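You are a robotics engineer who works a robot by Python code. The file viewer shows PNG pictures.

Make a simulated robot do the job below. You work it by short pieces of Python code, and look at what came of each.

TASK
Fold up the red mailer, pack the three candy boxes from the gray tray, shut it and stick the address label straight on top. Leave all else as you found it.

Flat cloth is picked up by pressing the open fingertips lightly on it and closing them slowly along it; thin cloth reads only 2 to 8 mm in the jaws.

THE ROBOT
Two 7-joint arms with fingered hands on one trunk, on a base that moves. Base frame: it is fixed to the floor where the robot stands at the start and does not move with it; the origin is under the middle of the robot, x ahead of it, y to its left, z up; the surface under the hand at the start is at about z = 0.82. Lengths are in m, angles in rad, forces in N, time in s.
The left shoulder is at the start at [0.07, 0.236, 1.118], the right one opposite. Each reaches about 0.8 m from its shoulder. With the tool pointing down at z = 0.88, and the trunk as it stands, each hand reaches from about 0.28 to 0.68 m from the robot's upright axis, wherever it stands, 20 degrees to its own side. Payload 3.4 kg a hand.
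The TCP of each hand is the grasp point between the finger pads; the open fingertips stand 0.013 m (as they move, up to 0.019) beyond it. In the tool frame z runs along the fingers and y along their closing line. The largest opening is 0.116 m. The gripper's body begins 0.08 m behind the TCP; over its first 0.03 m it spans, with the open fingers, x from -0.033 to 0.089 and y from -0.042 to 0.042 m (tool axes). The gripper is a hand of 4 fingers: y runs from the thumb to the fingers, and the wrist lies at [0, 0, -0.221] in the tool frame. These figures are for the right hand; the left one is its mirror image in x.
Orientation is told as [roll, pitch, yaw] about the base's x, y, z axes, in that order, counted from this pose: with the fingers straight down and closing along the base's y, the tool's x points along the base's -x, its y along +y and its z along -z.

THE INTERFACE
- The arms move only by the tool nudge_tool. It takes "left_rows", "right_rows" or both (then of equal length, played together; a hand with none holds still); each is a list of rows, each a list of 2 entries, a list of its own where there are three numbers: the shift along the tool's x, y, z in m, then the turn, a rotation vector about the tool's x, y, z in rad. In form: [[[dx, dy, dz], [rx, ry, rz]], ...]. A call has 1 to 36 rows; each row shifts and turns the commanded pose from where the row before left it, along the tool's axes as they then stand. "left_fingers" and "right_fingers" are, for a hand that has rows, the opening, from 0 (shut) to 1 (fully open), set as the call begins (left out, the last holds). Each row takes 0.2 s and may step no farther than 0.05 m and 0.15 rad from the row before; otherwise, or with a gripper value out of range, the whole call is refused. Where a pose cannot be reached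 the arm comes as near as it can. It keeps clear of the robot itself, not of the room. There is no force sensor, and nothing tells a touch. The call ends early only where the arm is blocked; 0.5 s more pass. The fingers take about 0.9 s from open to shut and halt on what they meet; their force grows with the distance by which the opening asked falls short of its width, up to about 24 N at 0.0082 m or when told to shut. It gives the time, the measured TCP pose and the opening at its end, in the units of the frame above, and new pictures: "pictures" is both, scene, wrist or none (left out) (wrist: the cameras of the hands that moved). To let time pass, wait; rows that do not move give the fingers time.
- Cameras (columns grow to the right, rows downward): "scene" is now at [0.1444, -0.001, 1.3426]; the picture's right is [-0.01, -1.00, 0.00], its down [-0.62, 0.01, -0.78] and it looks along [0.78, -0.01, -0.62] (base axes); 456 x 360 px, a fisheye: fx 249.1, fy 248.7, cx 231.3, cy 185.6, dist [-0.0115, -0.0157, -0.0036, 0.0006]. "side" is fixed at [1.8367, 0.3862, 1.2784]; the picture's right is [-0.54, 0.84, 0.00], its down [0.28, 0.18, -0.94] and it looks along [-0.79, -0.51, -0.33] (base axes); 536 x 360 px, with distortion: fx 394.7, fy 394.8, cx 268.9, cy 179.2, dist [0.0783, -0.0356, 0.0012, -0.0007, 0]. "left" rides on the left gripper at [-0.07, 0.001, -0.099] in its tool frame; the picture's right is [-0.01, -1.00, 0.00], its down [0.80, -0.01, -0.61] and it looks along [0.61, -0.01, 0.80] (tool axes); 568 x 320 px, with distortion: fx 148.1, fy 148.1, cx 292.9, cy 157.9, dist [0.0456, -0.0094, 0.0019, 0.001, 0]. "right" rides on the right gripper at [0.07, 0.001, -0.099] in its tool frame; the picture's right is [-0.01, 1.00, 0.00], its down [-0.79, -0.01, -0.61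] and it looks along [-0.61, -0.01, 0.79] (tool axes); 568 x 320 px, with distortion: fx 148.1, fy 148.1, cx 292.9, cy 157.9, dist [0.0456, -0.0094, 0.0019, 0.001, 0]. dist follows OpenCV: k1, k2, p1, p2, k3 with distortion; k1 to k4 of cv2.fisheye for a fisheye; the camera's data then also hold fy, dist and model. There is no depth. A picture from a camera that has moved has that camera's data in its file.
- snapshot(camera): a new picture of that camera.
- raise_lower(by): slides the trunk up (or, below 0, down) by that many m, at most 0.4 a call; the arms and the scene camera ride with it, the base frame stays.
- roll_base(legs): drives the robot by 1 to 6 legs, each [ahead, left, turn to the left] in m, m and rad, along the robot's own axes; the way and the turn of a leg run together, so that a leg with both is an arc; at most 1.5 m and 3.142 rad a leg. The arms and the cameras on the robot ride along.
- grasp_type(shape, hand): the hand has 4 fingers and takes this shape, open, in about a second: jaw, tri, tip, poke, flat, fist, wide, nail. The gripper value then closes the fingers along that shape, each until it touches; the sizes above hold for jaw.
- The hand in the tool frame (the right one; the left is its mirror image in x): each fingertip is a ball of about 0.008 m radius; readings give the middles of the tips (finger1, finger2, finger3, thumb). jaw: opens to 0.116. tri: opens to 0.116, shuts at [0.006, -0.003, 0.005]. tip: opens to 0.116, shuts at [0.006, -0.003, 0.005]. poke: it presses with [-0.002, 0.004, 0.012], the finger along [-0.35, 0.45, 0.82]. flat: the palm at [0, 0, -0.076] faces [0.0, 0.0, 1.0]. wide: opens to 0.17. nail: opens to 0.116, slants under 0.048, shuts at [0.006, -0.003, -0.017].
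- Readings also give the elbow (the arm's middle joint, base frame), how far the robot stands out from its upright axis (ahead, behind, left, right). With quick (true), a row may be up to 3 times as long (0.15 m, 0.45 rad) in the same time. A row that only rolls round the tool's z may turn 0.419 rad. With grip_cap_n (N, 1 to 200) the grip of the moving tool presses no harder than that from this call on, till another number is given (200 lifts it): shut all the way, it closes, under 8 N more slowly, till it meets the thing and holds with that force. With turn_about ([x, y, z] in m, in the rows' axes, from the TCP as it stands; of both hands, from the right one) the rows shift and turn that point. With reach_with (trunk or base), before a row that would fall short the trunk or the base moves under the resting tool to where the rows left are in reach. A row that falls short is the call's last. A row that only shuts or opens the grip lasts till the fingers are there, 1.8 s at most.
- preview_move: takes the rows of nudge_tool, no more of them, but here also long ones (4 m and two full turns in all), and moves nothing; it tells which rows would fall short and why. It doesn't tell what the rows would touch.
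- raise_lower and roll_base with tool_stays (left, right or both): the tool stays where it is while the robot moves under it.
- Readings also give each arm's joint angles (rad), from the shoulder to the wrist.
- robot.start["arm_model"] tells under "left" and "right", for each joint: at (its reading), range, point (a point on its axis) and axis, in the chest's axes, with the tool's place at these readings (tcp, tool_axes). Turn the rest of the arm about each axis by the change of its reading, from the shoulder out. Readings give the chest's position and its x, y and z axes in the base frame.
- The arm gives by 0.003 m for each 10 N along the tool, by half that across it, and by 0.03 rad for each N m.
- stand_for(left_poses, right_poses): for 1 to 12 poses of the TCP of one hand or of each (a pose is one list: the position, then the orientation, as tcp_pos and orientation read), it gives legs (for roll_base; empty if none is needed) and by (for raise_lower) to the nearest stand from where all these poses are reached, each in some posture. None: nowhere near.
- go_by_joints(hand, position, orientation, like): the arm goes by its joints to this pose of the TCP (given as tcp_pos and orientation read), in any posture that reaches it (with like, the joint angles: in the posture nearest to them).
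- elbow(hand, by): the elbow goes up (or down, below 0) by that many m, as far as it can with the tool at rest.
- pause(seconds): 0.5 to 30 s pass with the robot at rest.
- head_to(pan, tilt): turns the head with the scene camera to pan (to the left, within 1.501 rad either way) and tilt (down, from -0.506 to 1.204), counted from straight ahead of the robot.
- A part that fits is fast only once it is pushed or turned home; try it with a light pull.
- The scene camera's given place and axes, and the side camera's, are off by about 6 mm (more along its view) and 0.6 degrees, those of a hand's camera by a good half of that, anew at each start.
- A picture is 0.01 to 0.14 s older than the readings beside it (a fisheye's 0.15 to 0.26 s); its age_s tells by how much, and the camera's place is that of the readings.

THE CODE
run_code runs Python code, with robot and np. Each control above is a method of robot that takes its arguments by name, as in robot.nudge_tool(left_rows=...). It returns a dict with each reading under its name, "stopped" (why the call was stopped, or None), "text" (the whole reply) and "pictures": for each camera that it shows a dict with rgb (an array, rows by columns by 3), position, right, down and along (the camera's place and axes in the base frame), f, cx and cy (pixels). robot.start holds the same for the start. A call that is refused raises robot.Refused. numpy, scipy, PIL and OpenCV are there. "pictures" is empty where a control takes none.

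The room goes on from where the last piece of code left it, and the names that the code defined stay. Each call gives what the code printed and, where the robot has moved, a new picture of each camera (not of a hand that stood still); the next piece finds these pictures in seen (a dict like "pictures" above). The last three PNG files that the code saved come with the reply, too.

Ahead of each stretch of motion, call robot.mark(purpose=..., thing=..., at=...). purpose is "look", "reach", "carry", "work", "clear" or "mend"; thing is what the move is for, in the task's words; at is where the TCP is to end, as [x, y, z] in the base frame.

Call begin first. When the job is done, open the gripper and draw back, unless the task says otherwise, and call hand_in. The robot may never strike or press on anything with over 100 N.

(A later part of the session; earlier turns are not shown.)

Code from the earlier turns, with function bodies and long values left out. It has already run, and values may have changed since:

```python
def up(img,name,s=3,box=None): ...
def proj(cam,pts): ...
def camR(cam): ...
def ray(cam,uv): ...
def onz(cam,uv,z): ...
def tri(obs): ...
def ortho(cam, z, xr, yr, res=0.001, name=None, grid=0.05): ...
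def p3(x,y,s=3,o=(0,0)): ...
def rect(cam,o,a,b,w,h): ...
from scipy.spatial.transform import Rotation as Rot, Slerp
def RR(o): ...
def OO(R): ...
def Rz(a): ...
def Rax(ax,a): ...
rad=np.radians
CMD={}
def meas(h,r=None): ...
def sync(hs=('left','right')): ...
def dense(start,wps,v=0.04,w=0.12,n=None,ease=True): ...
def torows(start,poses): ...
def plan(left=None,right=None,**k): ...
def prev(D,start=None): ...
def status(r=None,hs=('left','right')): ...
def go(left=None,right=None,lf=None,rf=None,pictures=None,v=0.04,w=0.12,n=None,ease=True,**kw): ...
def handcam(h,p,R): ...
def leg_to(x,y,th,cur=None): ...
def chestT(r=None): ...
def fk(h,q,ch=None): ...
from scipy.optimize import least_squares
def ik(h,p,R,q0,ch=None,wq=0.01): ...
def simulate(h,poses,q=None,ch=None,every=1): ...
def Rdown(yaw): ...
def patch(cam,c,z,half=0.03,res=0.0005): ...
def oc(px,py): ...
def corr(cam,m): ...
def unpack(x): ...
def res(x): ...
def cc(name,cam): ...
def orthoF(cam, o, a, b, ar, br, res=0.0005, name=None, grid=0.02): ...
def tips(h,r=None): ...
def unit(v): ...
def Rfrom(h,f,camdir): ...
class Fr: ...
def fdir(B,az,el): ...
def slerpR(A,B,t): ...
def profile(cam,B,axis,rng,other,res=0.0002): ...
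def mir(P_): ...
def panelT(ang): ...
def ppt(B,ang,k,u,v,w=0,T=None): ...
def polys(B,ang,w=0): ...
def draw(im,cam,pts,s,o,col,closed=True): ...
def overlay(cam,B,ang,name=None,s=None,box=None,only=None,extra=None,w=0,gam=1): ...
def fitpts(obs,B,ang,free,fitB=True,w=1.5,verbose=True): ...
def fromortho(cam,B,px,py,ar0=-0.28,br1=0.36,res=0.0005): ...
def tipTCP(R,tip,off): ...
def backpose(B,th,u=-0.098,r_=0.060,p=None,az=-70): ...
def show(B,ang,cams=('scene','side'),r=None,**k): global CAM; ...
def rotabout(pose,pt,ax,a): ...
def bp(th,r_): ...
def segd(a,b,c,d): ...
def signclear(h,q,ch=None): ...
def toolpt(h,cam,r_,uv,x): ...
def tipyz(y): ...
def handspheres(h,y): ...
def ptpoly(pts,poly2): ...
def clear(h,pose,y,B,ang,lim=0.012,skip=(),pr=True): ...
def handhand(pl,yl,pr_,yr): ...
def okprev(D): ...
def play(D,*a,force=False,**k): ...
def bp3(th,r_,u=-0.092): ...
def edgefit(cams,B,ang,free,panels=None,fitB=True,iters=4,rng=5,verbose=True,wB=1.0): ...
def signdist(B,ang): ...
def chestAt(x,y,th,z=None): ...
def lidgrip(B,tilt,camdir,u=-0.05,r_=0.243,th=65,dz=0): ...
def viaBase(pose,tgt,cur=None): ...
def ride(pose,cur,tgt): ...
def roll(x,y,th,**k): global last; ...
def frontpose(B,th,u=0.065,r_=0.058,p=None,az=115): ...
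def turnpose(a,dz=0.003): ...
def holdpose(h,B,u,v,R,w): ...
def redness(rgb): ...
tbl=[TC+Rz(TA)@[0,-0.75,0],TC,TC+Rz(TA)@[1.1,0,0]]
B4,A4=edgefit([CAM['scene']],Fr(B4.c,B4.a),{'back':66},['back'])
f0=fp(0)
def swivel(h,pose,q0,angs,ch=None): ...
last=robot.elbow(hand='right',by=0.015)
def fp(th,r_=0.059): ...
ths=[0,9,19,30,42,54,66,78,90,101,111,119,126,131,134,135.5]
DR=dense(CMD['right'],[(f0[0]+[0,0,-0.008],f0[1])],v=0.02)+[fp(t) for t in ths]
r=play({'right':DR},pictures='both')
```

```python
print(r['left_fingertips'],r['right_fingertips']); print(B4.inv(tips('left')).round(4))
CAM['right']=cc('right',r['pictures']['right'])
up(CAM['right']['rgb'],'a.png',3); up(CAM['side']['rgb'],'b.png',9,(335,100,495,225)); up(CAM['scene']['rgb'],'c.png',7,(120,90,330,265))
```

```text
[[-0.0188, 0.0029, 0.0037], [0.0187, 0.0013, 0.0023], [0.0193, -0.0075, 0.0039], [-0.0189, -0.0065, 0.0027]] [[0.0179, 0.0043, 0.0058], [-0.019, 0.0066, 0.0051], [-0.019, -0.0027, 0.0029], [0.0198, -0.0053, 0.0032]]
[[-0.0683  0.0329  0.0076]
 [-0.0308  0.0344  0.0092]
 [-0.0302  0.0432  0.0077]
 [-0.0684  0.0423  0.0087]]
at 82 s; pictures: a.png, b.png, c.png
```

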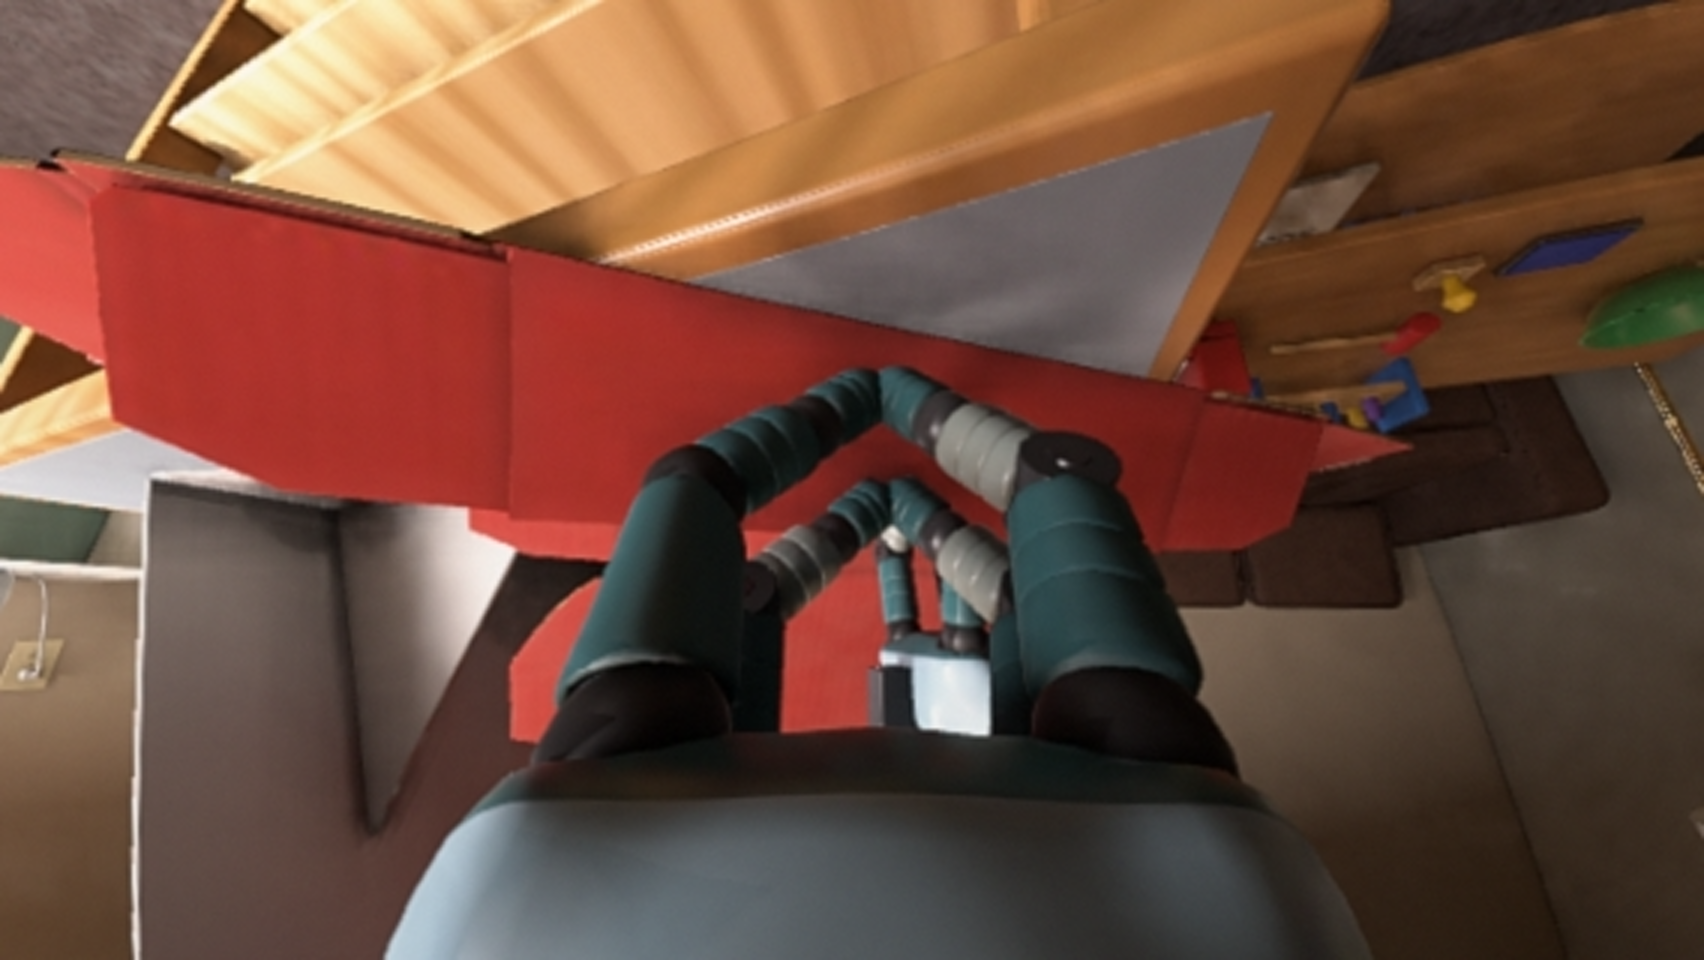

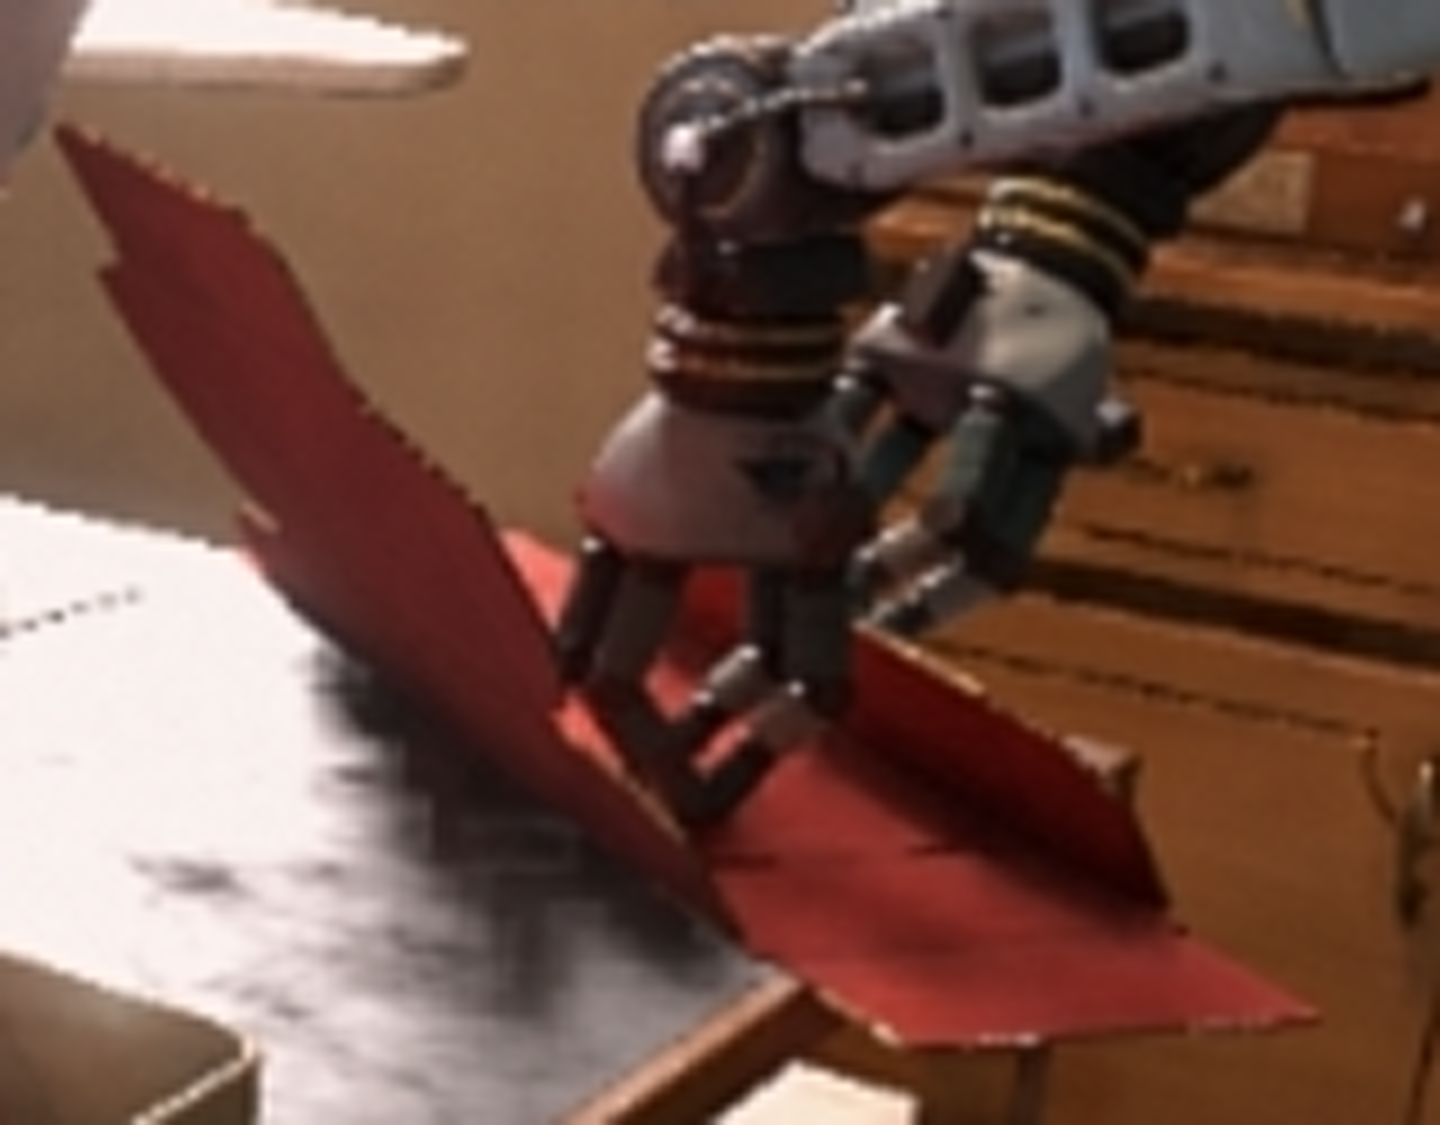

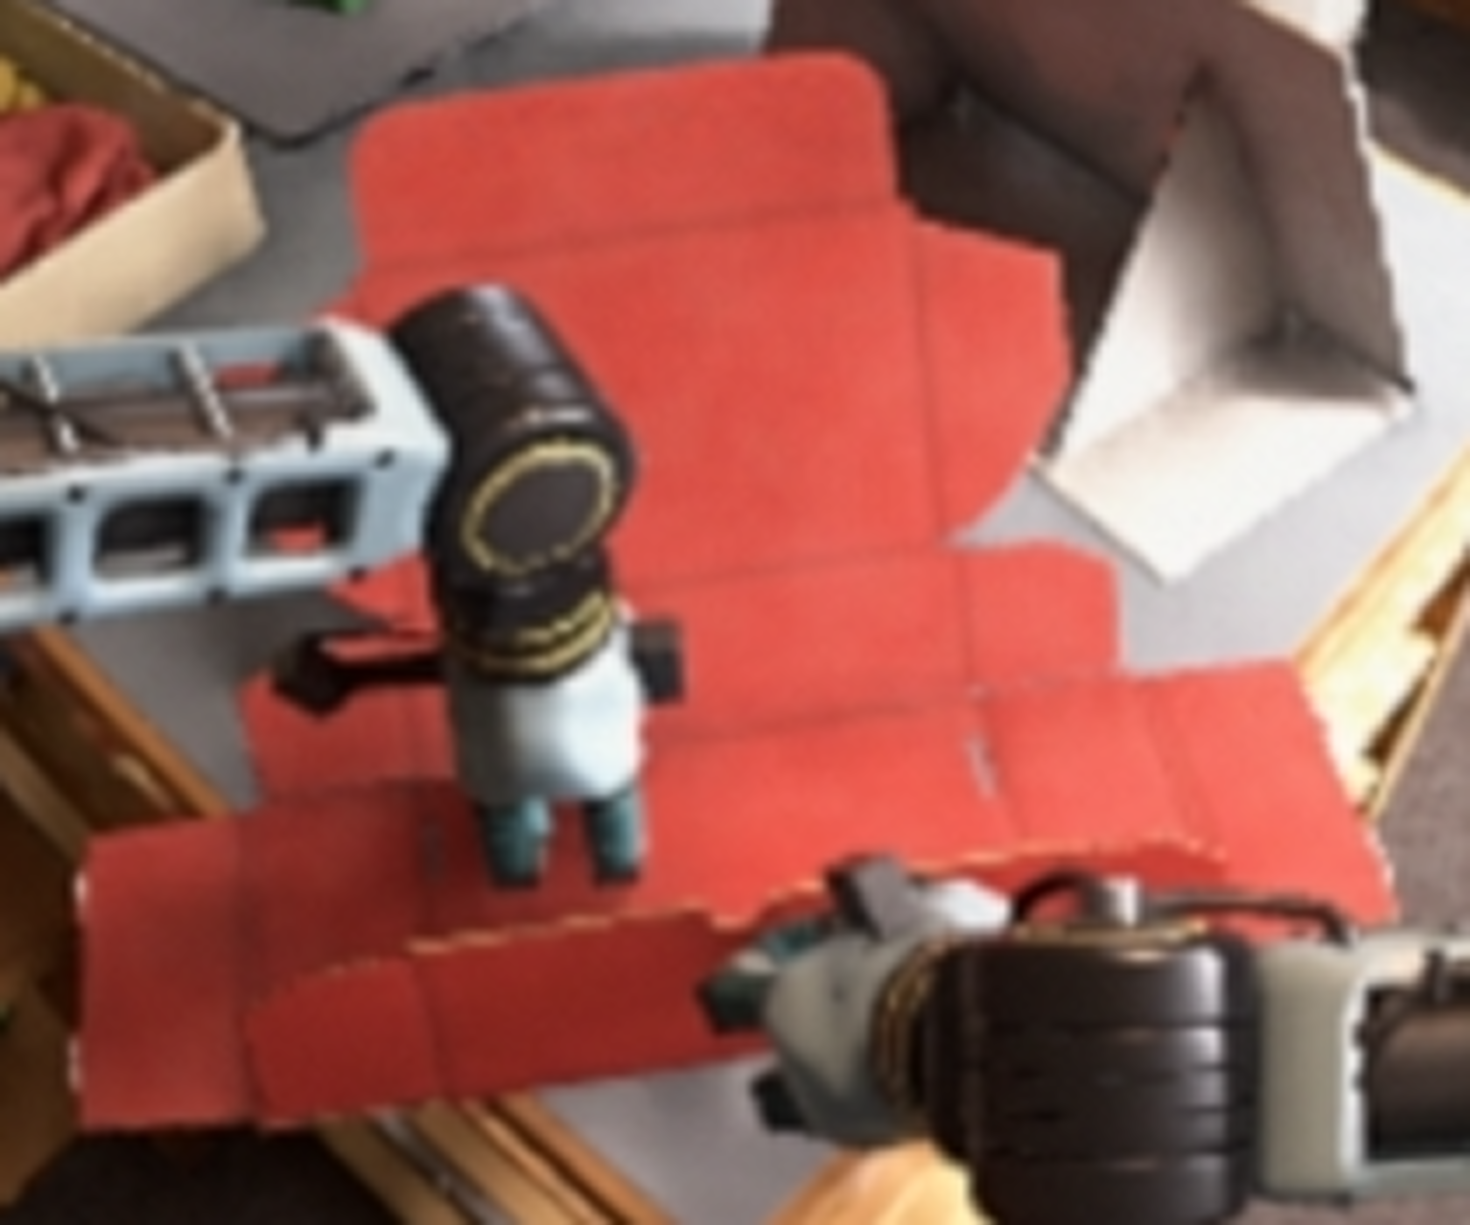

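```python
S=CAM['scene'];Rc=CAM['right'];o=(120,90)
obs=[(S,'iL',(-261,65.5),p3(88,838,7,o)),(S,'iL',(-261,-65.5),p3(84,1128,7,o)),(S,'iR',(261,65.5),p3(1296,662,7,o)),(S,'floor',(112.5,38),p3(982,765,7,o)),(S,'back',(115.6,71.4),p3(975,695,7,o)),(S,'back',(115.6,139.6),p3(958,540,7,o)),(S,'lid',(107.4,279.8),p3(912,203,7,o)),(S,'dR',(167.5,253),p3(1058,256,7,o)),(S,'front',(-115.6,-140),p3(408,946,7,o)),(S,'front',(0,-129),p3(727,928,7,o)),
(Rc,'front',(115.6,-140,-1.5),p3(508,518)),(Rc,'eFR',(183.5,-122,-1.5),p3(112,418)),(Rc,'eFR',(160,-134,-1.5),p3(270,487)),(Rc,'front',(115.6,-71.4,-1.5),p3(510,247)),(Rc,'front',(-115.6,-71.4,-1.5),p3(1205,391)),(Rc,'iL',(-261,-65.5),p3(1412,447)),(Rc,'oR',(187.5,-72.5),p3(55,157)),(Rc,'eFL',(-183.5,-122,-1.5),p3(1290,525))]
B5,A5=fitpts(obs,Fr(B4.c,B4.a+rad(6)),{'back':55,'front':120},['back','front'])
print(B5.inv(tips('left')).round(4),B5.inv(tips('right')).round(4)); clear('left',meas('left'),0.005,B5,A5,skip=('table',))
_=overlay(S,B5,A5,'a.png',extra=[tbl]);_=overlay(Rc,B5,A5,'b.png',extra=[tbl]);_=overlay(CAM['side'],B5,A5,'c.png',extra=[tbl])
```

```text
c [0.5424 0.1152 0.8235] a -137.67 {'back': np.float64(59.7), 'front': np.float64(118.5)} res [[-1.1, 0.6], [-1.6, 0.2], [-1.3, -1.1], [-0.7, -0.6], [-1.4, 0.5], [-0.5, 0.6], [-0.7, -0.1], [0.6, -0.2], [-0.5, -0.5], [1.1, -1.3], [-0.4, -0.2], [-0.3, -0.6], [-0.8, -1.9], [-0.3, -0.9], [0.1, -0.2], [-0.3, -1.9], [1.5, -0.2], [-1.3, -0.6]]
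[[-0.0721  0.0252  0.0076]
 [-0.0347  0.0226  0.0092]
 [-0.0331  0.0313  0.0077]
 [-0.0712  0.0345  0.0087]] [[ 0.023  -0.084   0.0278]
 [ 0.011  -0.0566  0.0496]
 [ 0.0202 -0.0547  0.0514]
 [ 0.0331 -0.0837  0.0288]]
   left floor: tipc+ 0, tipc- 0, tipb+ 0, tipb- 1
a.png box (115, 81, 333, 266) s 5.405
b.png box (0, 34, 484, 299) s 3.099
c.png box (329, 95, 497, 232) s 7.299
at 82 s; pictures: a.png, b.png, c.png
```

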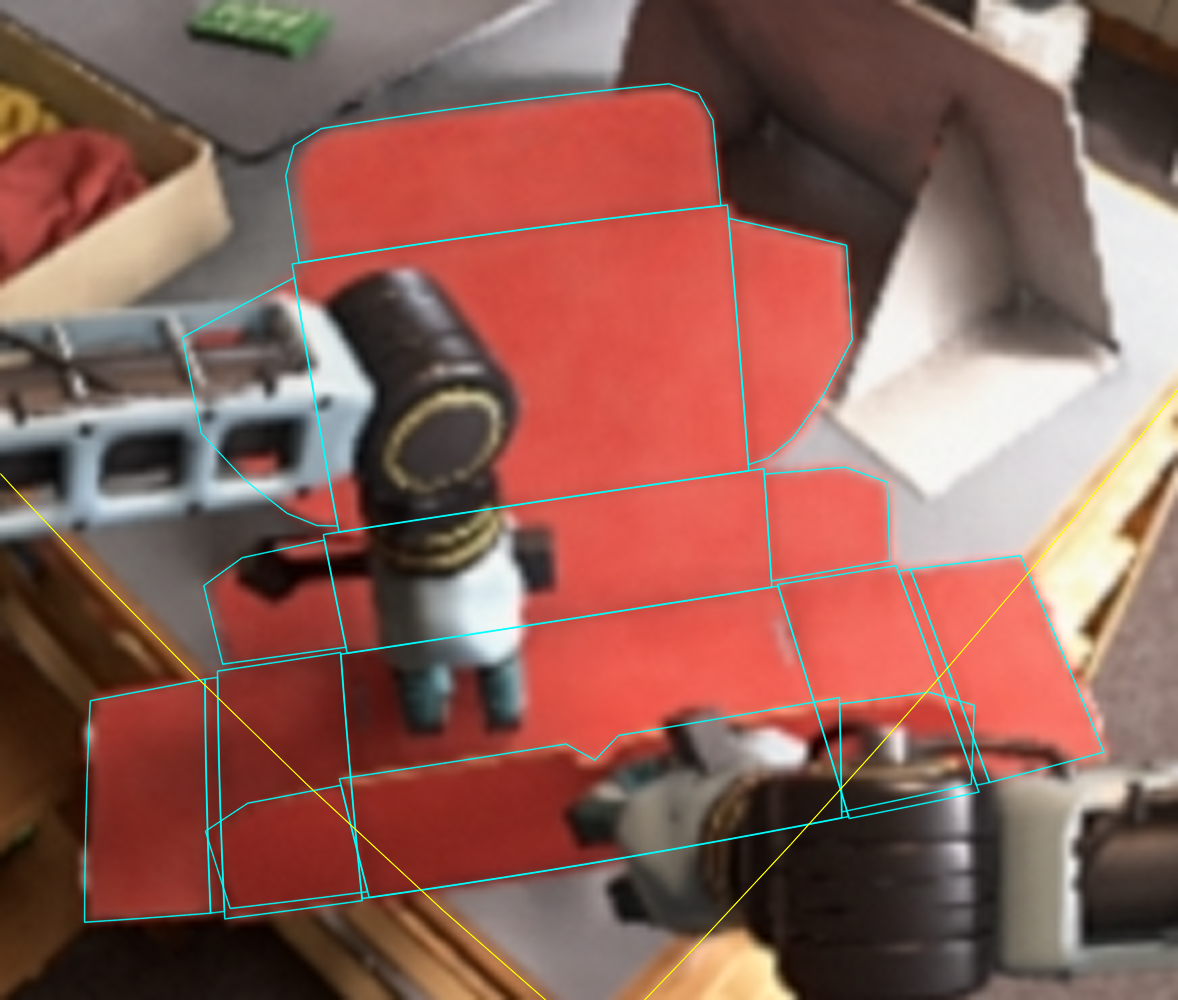

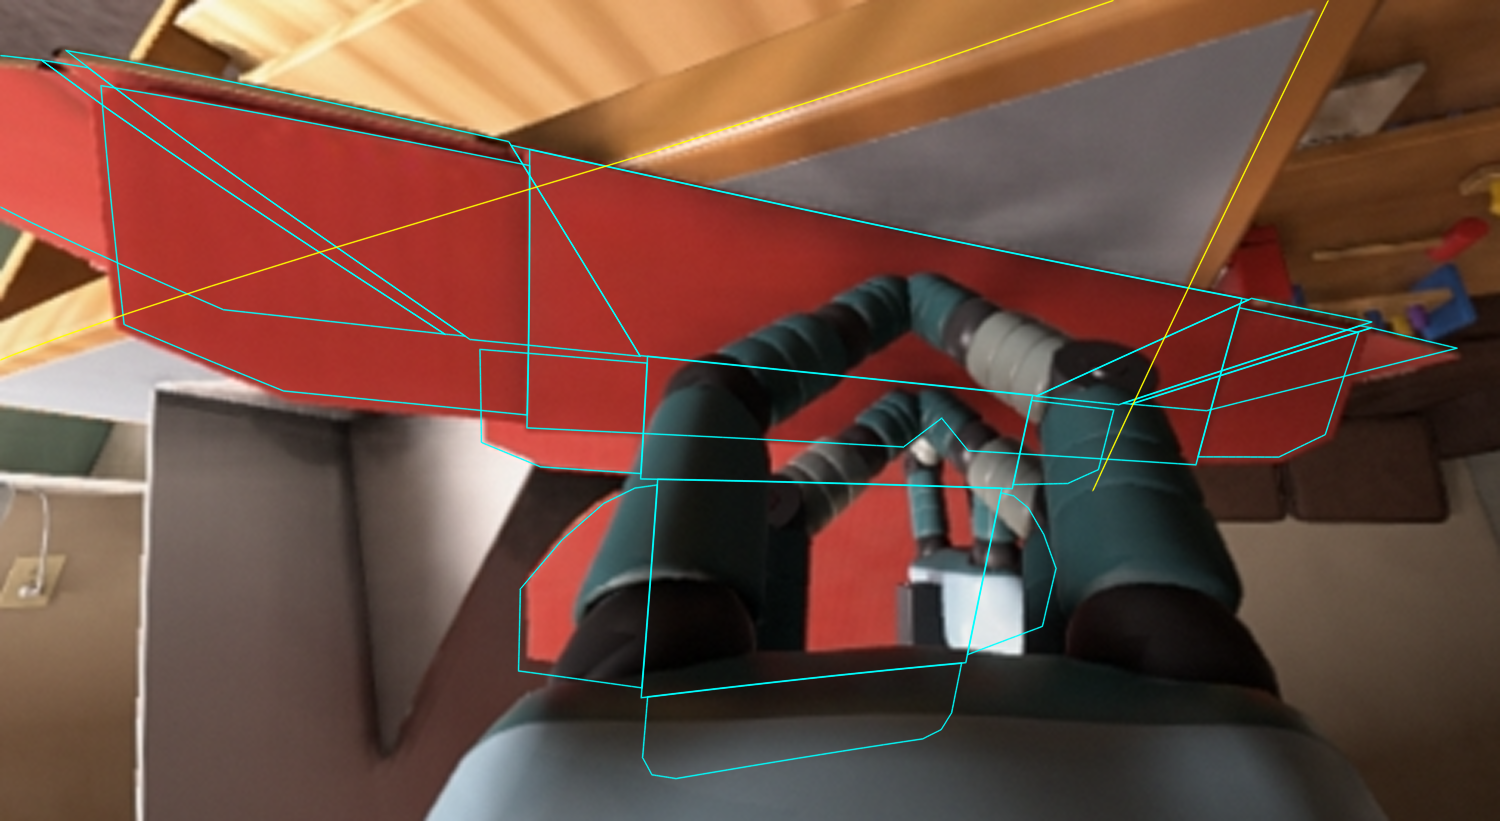

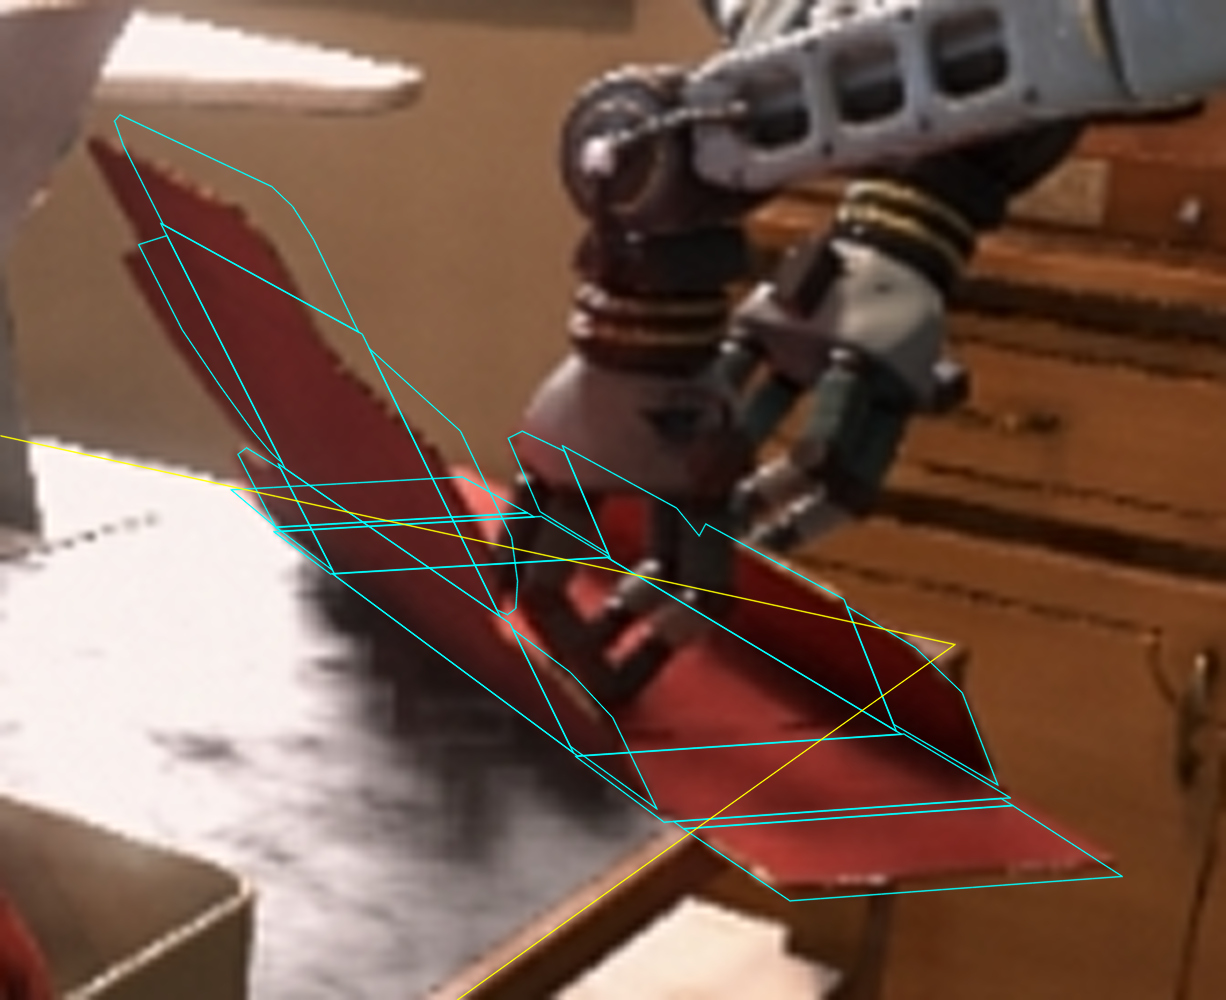

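```python
pL,RLc=CMD['left']; pivL=pL+RLc[:,2]*0.0035+[0,0,0.0045]
LT=rotabout((pL,RLc),pivL,B5.u,rad(-10)); print(B5.inv(LT[0]-LT[1][:,2]*0.221))
LTm=(LT[0]+(meas('left')[0]-pL)+B5.d(0,0.003,0),LT[1])
def fp5(th,r_,u,p,az): return frontpose(B5,th,u=u,r_=r_,p=p,az=az)
seq=[(127,.055,.018,-57,107),(135,.055,.022,-62,105),(141,.055,.027,-67,103),(147,.055,.033,-72,100),(154,.055,.042,-78,97),(161,.055,.05,-84,94),(168,.055,.055,-88,91)]
for s_ in seq:
    p=fp5(*s_); print(s_[0],handhand(LTm,0.005,p,0.006),end=''); clear('right',p,0.006,B5,{'back':58,'front':s_[0]},lim=0.005); clear('left',LTm,0.005,B5,{'back':58,'front':s_[0]},lim=0.008,skip=('floor','table'))
print(torows(CMD['right'],[fp5(*seq[0])]))
```

```text
[-0.0520021   0.06132199  0.22465771]
127 (0.05, 'distb+', 'distb+')   right front: tipb- -1, tipb+ 2, distb- 3
   left 
135 (0.047, 'distb+', 'distb+')   right front: tipb- -0, tipb+ 2, distb- 4
   left 
141 (0.044, 'proxb+', 'distb+')   right front: tipb- -0, tipb+ 2, distb- 4
   left front: distb+ 7
147 (0.04, 'proxb+', 'distb+')   right front: tipb- 0, tipb+ 1
   left front: distb+ 6
154 (0.037, 'proxb+', 'distb+')   right front: tipb- 1, tipb+ 1
   left front: distb+ 7
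161 (0.037, 'proxb+', 'distb+')   right front: tipb- 1, tipb+ 1
   left 
168 (0.038, 'proxb+', 'distb+')   right front: tipb- 1, tipb+ 1
   left 
[[[-0.007260349809550412, -0.0018491848802700908, 0.002584628299057473], [0.017371507440961453, 0.026177805849676643, 0.02599829814232935]]]
at 82 s; pictures: none, as the robot has not moved
```

```python
status()
print(B5.c if hasattr(B5,'c') else vars(B5))
print(seq)
print(LT)
for c in ['scene','side','left','right']:
    r=robot.snapshot(camera=c)
    seen[c]=r['pictures'][c]
up(seen['scene']['rgb'],'a.png',2)
up(seen['side']['rgb'],'b.png',2)
up(seen['right']['rgb'],'c.png',2)
```

```text
left [0.5991 0.1318 0.8349] rpy [-0.011  0.005  0.628] err mm [ 2.7 -1.3  4.4] rad [-0.012 -0.002  0.004] w 0.0006 q [1.464, 0.314, -1.913, 1.384, 1.527, -1.173, -2.025] elb [0.7045, 0.395, 1.1688]
right [0.4767 0.1526 0.8663] rpy [ 0.001 -0.613 -0.497] err mm [0.2 2.1 3.6] rad [-0.004 -0.01   0.008] w 0.0002 q [0.911, 0.693, -1.548, 2.204, 0.375, -1.26, -0.429] elb [0.0929, 0.0774, 1.0664]
t 81.6 stopped None base [0.2683, 0.5039, -0.962] chest [0.2705, 0.5038, 1.2096]
[0.54235635 0.11519526 0.8235    ]
[(127, 0.055, 0.018, -57, 107), (135, 0.055, 0.022, -62, 105), (141, 0.055, 0.027, -67, 103), (147, 0.055, 0.033, -72, 100), (154, 0.055, 0.042, -78, 97), (161, 0.055, 0.05, -84, 94), (168, 0.055, 0.055, -88, 91)]
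(array([0.59625201, 0.13325028, 0.83051519]), array([[-0.81060931, -0.57379332, -0.11693489],
       [-0.58524704,  0.80062849,  0.12837414],
       [ 0.01996118,  0.17249707, -0.98480775]]))
at 82 s; pictures: a.png, b.png, c.png
```

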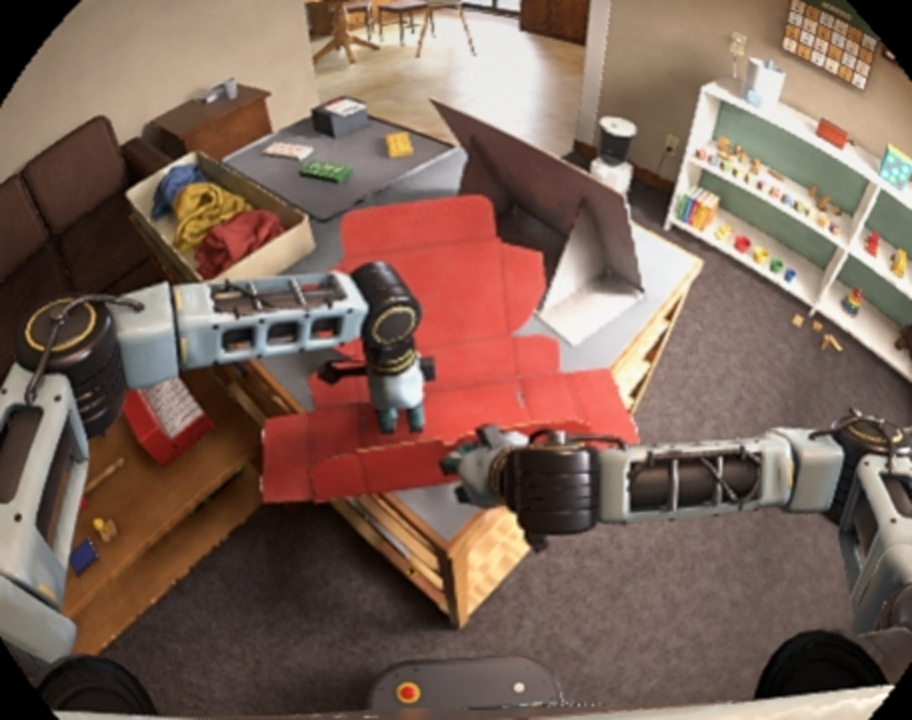

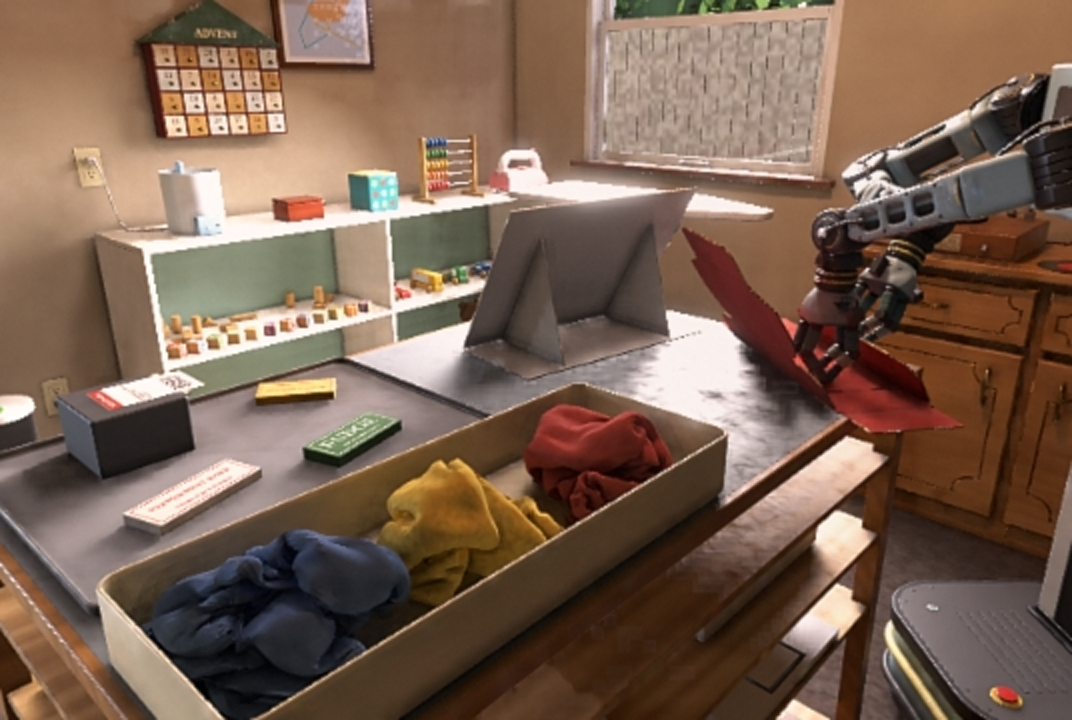

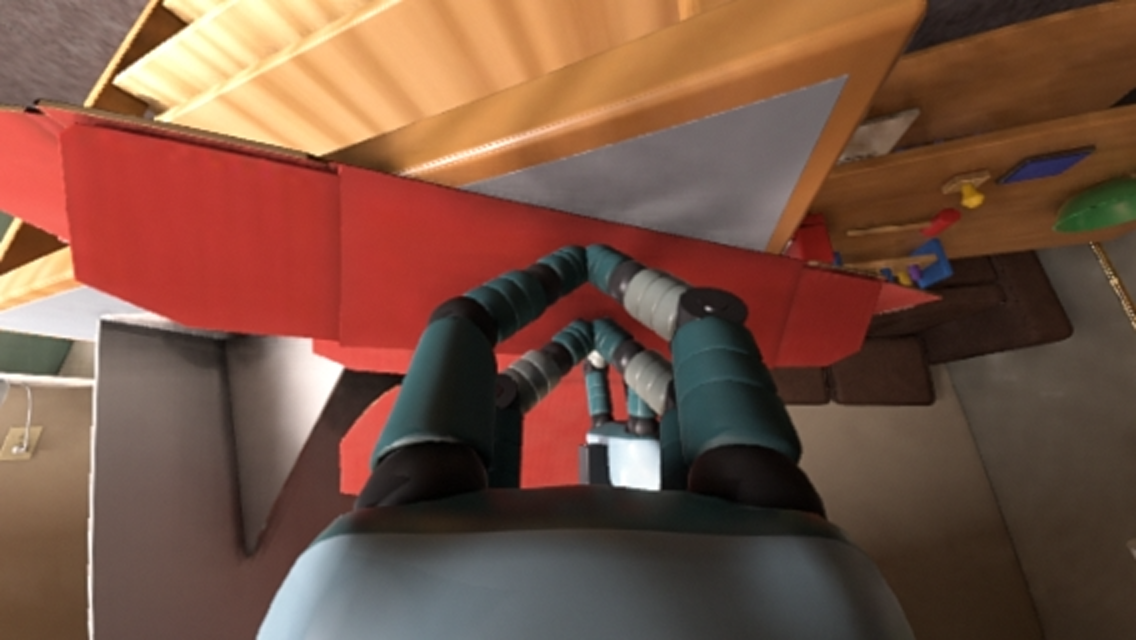

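```python
robot.mark(purpose='work',thing='red mailer: crease the front wall',at=list(map(float,fp5(*seq[-1])[0])))
D=plan(left=[LT],right=[fp5(*s) for s in seq[:4]],v=0.02,w=0.08)
print({h:len(d) for h,d in D.items()})
r=play(D,pictures='both')
status()
show(B5,dict(front=147,back=56),cams=('scene','side','right'))
```

```text
{'left': 6, 'right': 6}
left [0.5999 0.1324 0.8357] rpy [0.161 0.025 0.631] err mm [ 3.6 -0.9  5.2] rad [-0.013 -0.003  0.006] w 0.0007 q [1.408, 0.248, -1.841, 1.159, 1.698, -1.3, -2.232] elb [0.6923, 0.387, 1.1551]
right [0.4824 0.1316 0.866 ] rpy [ 0.007 -0.325 -0.643] err mm [0.8 5.2 8.1] rad [-0.001 -0.013  0.017] w 0.0002 q [1.016, 0.557, -1.45, 1.981, 0.787, -1.428, -0.485] elb [0.1356, 0.0713, 1.079]
t 83.4 stopped None base [0.2683, 0.504, -0.962] chest [0.2694, 0.5055, 1.2093]
left [0.5999 0.1324 0.8357] rpy [0.161 0.025 0.631] err mm [ 3.6 -0.9  5.2] rad [-0.013 -0.003  0.006] w 0.0007 q [1.408, 0.248, -1.841, 1.159, 1.698, -1.3, -2.232] elb [0.6923, 0.387, 1.1551]
right [0.4824 0.1316 0.866 ] rpy [ 0.007 -0.325 -0.643] err mm [0.8 5.2 8.1] rad [-0.001 -0.013  0.017] w 0.0002 q [1.016, 0.557, -1.45, 1.981, 0.787, -1.428, -0.485] elb [0.1356, 0.0713, 1.079]
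t 83.4 stopped None base [0.2683, 0.504, -0.962] chest [0.2694, 0.5055, 1.2093]
a.png box (115, 80, 333, 265) s 5.405
b.png box (324, 98, 497, 232) s 7.463
c.png box (0, 45, 552, 320) s 2.717
at 84 s; pictures: scene, right, left, side, a.png, b.png, c.png
```

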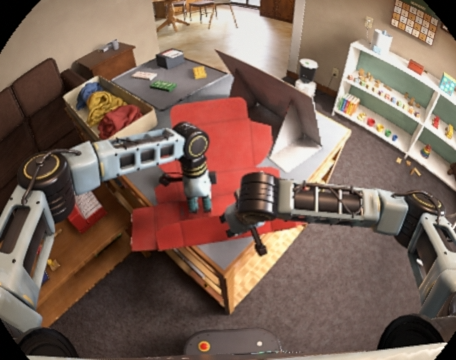

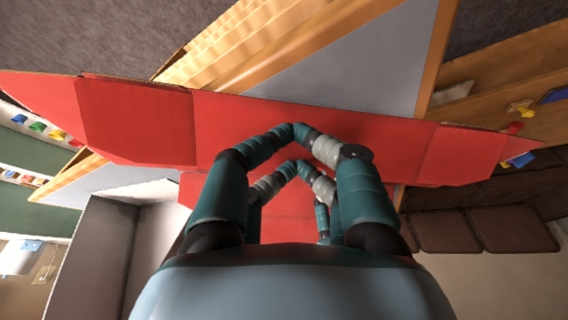

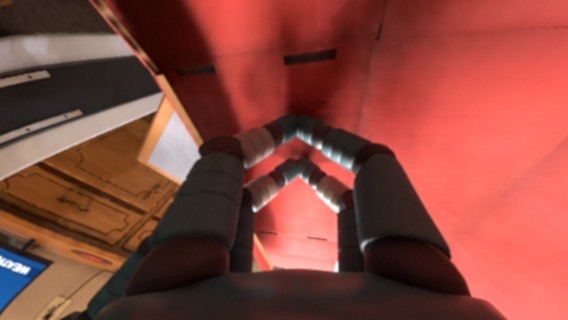

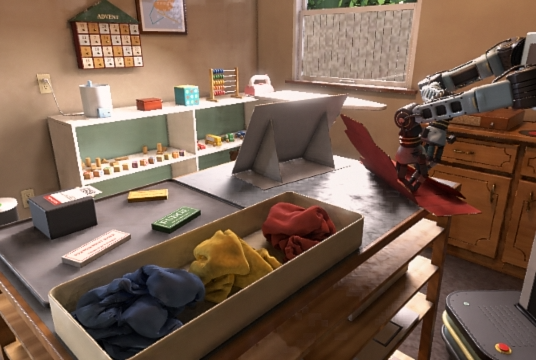

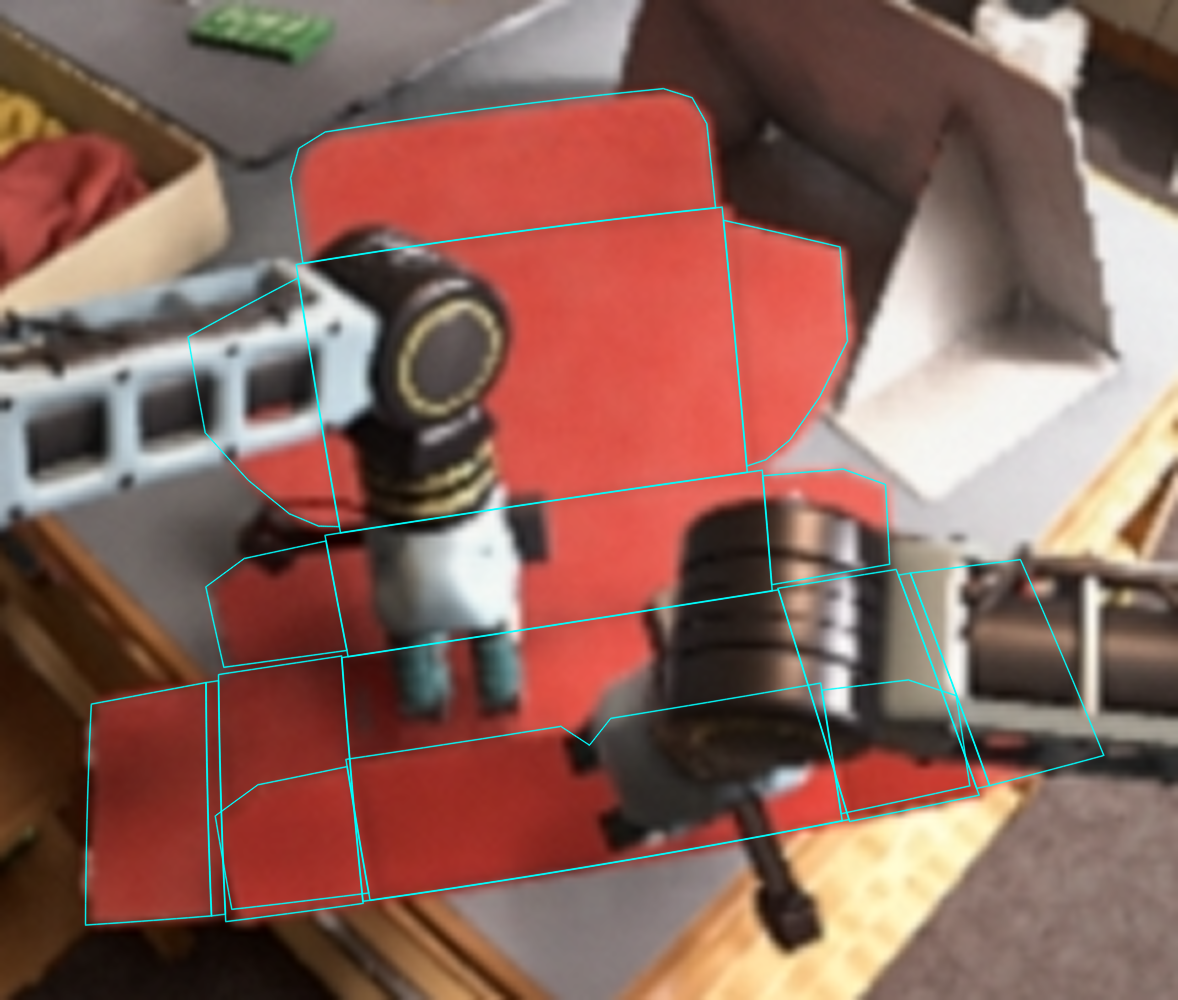

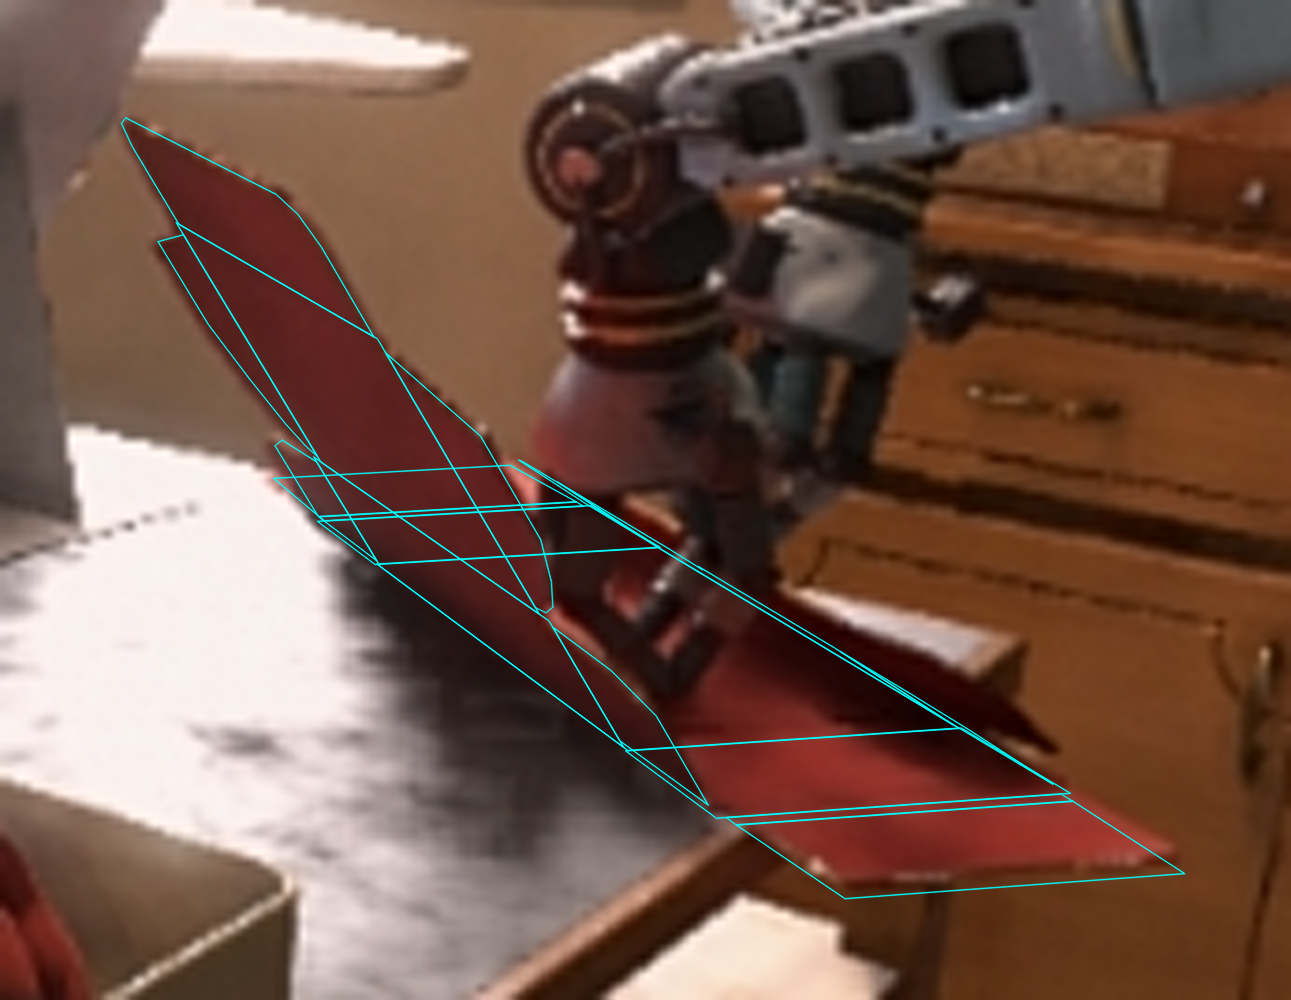

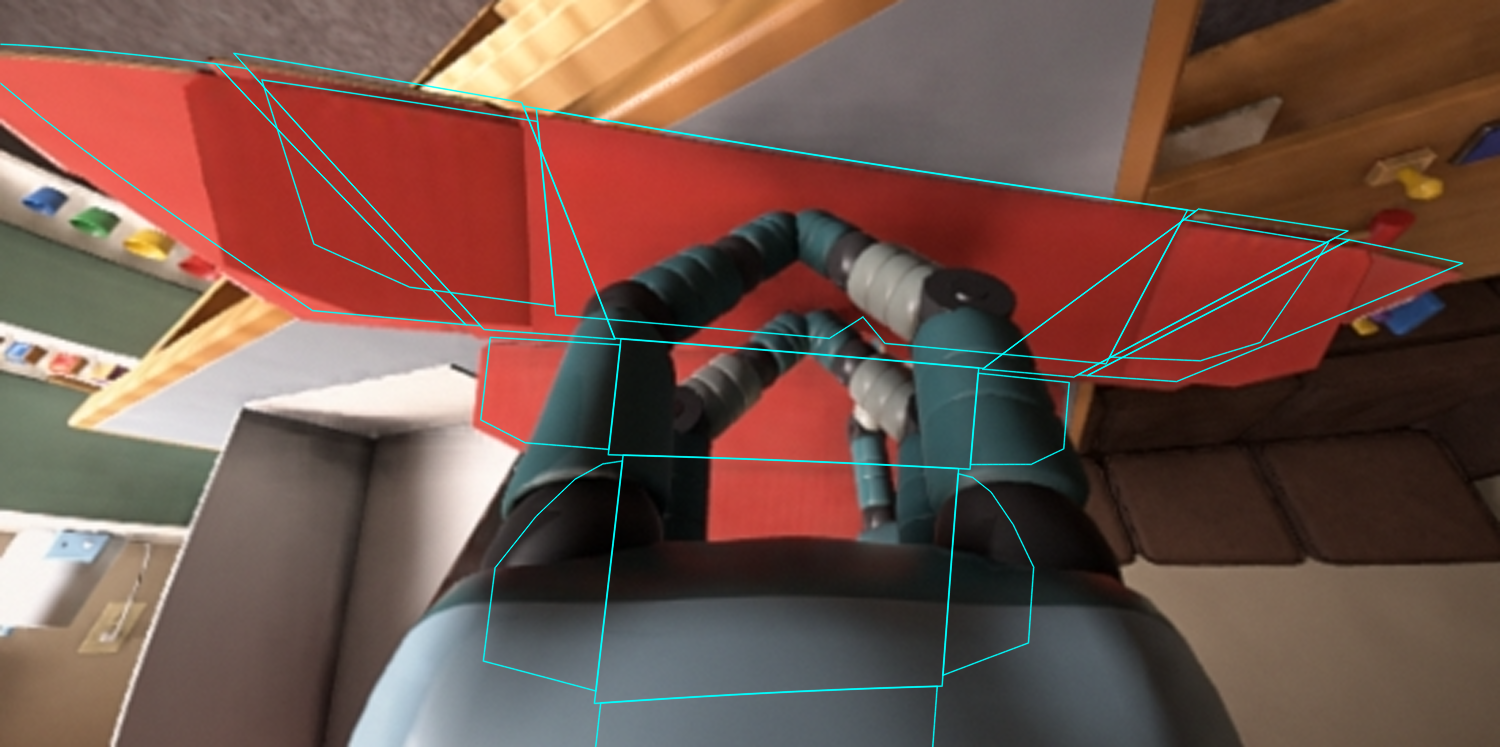

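```python
print(last['text'])
for k,p in tips('right').items() if isinstance(tips('right'),dict) else enumerate(tips('right')):
    q=B5.inv(np.array(p)); d=q[1]+0.0714; h=q[2]+0.0015
    r_=np.hypot(d,h); a=np.degrees(np.arctan2(h,-d))+np.degrees(np.arcsin(0.0095/r_))
    print(k,np.round(q*1000,1),round(r_*1000,1),round(a,1))
for a,fn in ((135,'a.png'),(140,'b.png')):
    overlay(CAM['right'],B5,dict(front=a,back=56),fn)
```

```text
time_s: 83.4
left_tcp_pos: [0.5999, 0.1324, 0.8357]
left_orientation: [0.161, 0.025, 0.631]
left_gripper_width: 0.0007
left_shape: jaw
left_fingertips: [[-0.0188, 0.0029, 0.0037], [0.0187, 0.0013, 0.0023], [0.0193, -0.0075, 0.0039], [-0.019, -0.0058, 0.003]]
left_joint angles: [1.408, 0.248, -1.841, 1.159, 1.698, -1.3, -2.232]
left_elbow: [0.6923, 0.387, 1.1551]
right_tcp_pos: [0.4824, 0.1316, 0.866]
right_orientation: [0.007, -0.325, -0.643]
right_gripper_width: 0.0002
right_shape: wide
right_fingertips: [[0.0179, 0.0043, 0.0058], [-0.0189, 0.0075, 0.0049], [-0.019, -0.0027, 0.0029], [0.0198, -0.0053, 0.0032]]
right_joint angles: [1.016, 0.557, -1.45, 1.981, 0.787, -1.428, -0.485]
right_elbow: [0.1356, 0.0713, 1.079]
left joints allow a turn about the tool's z of: [0.698, -5.236]
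right joints allow a turn about the tool's z of: [4.363, -3.142]
trunk travel left (down, up): [-0.714, 0.226]
robot x, y, heading: [0.2683, 0.504, -0.962]
stands out: [0.583, 0.263, 0.35, 0.417]
chest position: [0.2694, 0.5055, 1.2093]
chest axes: [[0.5715, -0.8206, 0.0009], [0.8206, 0.5715, -0.0002], [-0.0003, 0.0009, 1.0]]
head pan, tilt: [-0.051, 0.918]
0 [ 31.9 -68.2  31.3] 33.0 112.4
1 [ 22.2 -34.8  43.9] 58.3 138.2
2 [ 32.4 -33.4  45.8] 60.7 137.8
3 [ 41.8 -68.9  33.1] 34.7 110.0
a.png box (0, 45, 552, 320) s 2.717
b.png box (0, 45, 552, 320) s 2.717
at 84 s; pictures: a.png, b.png
```

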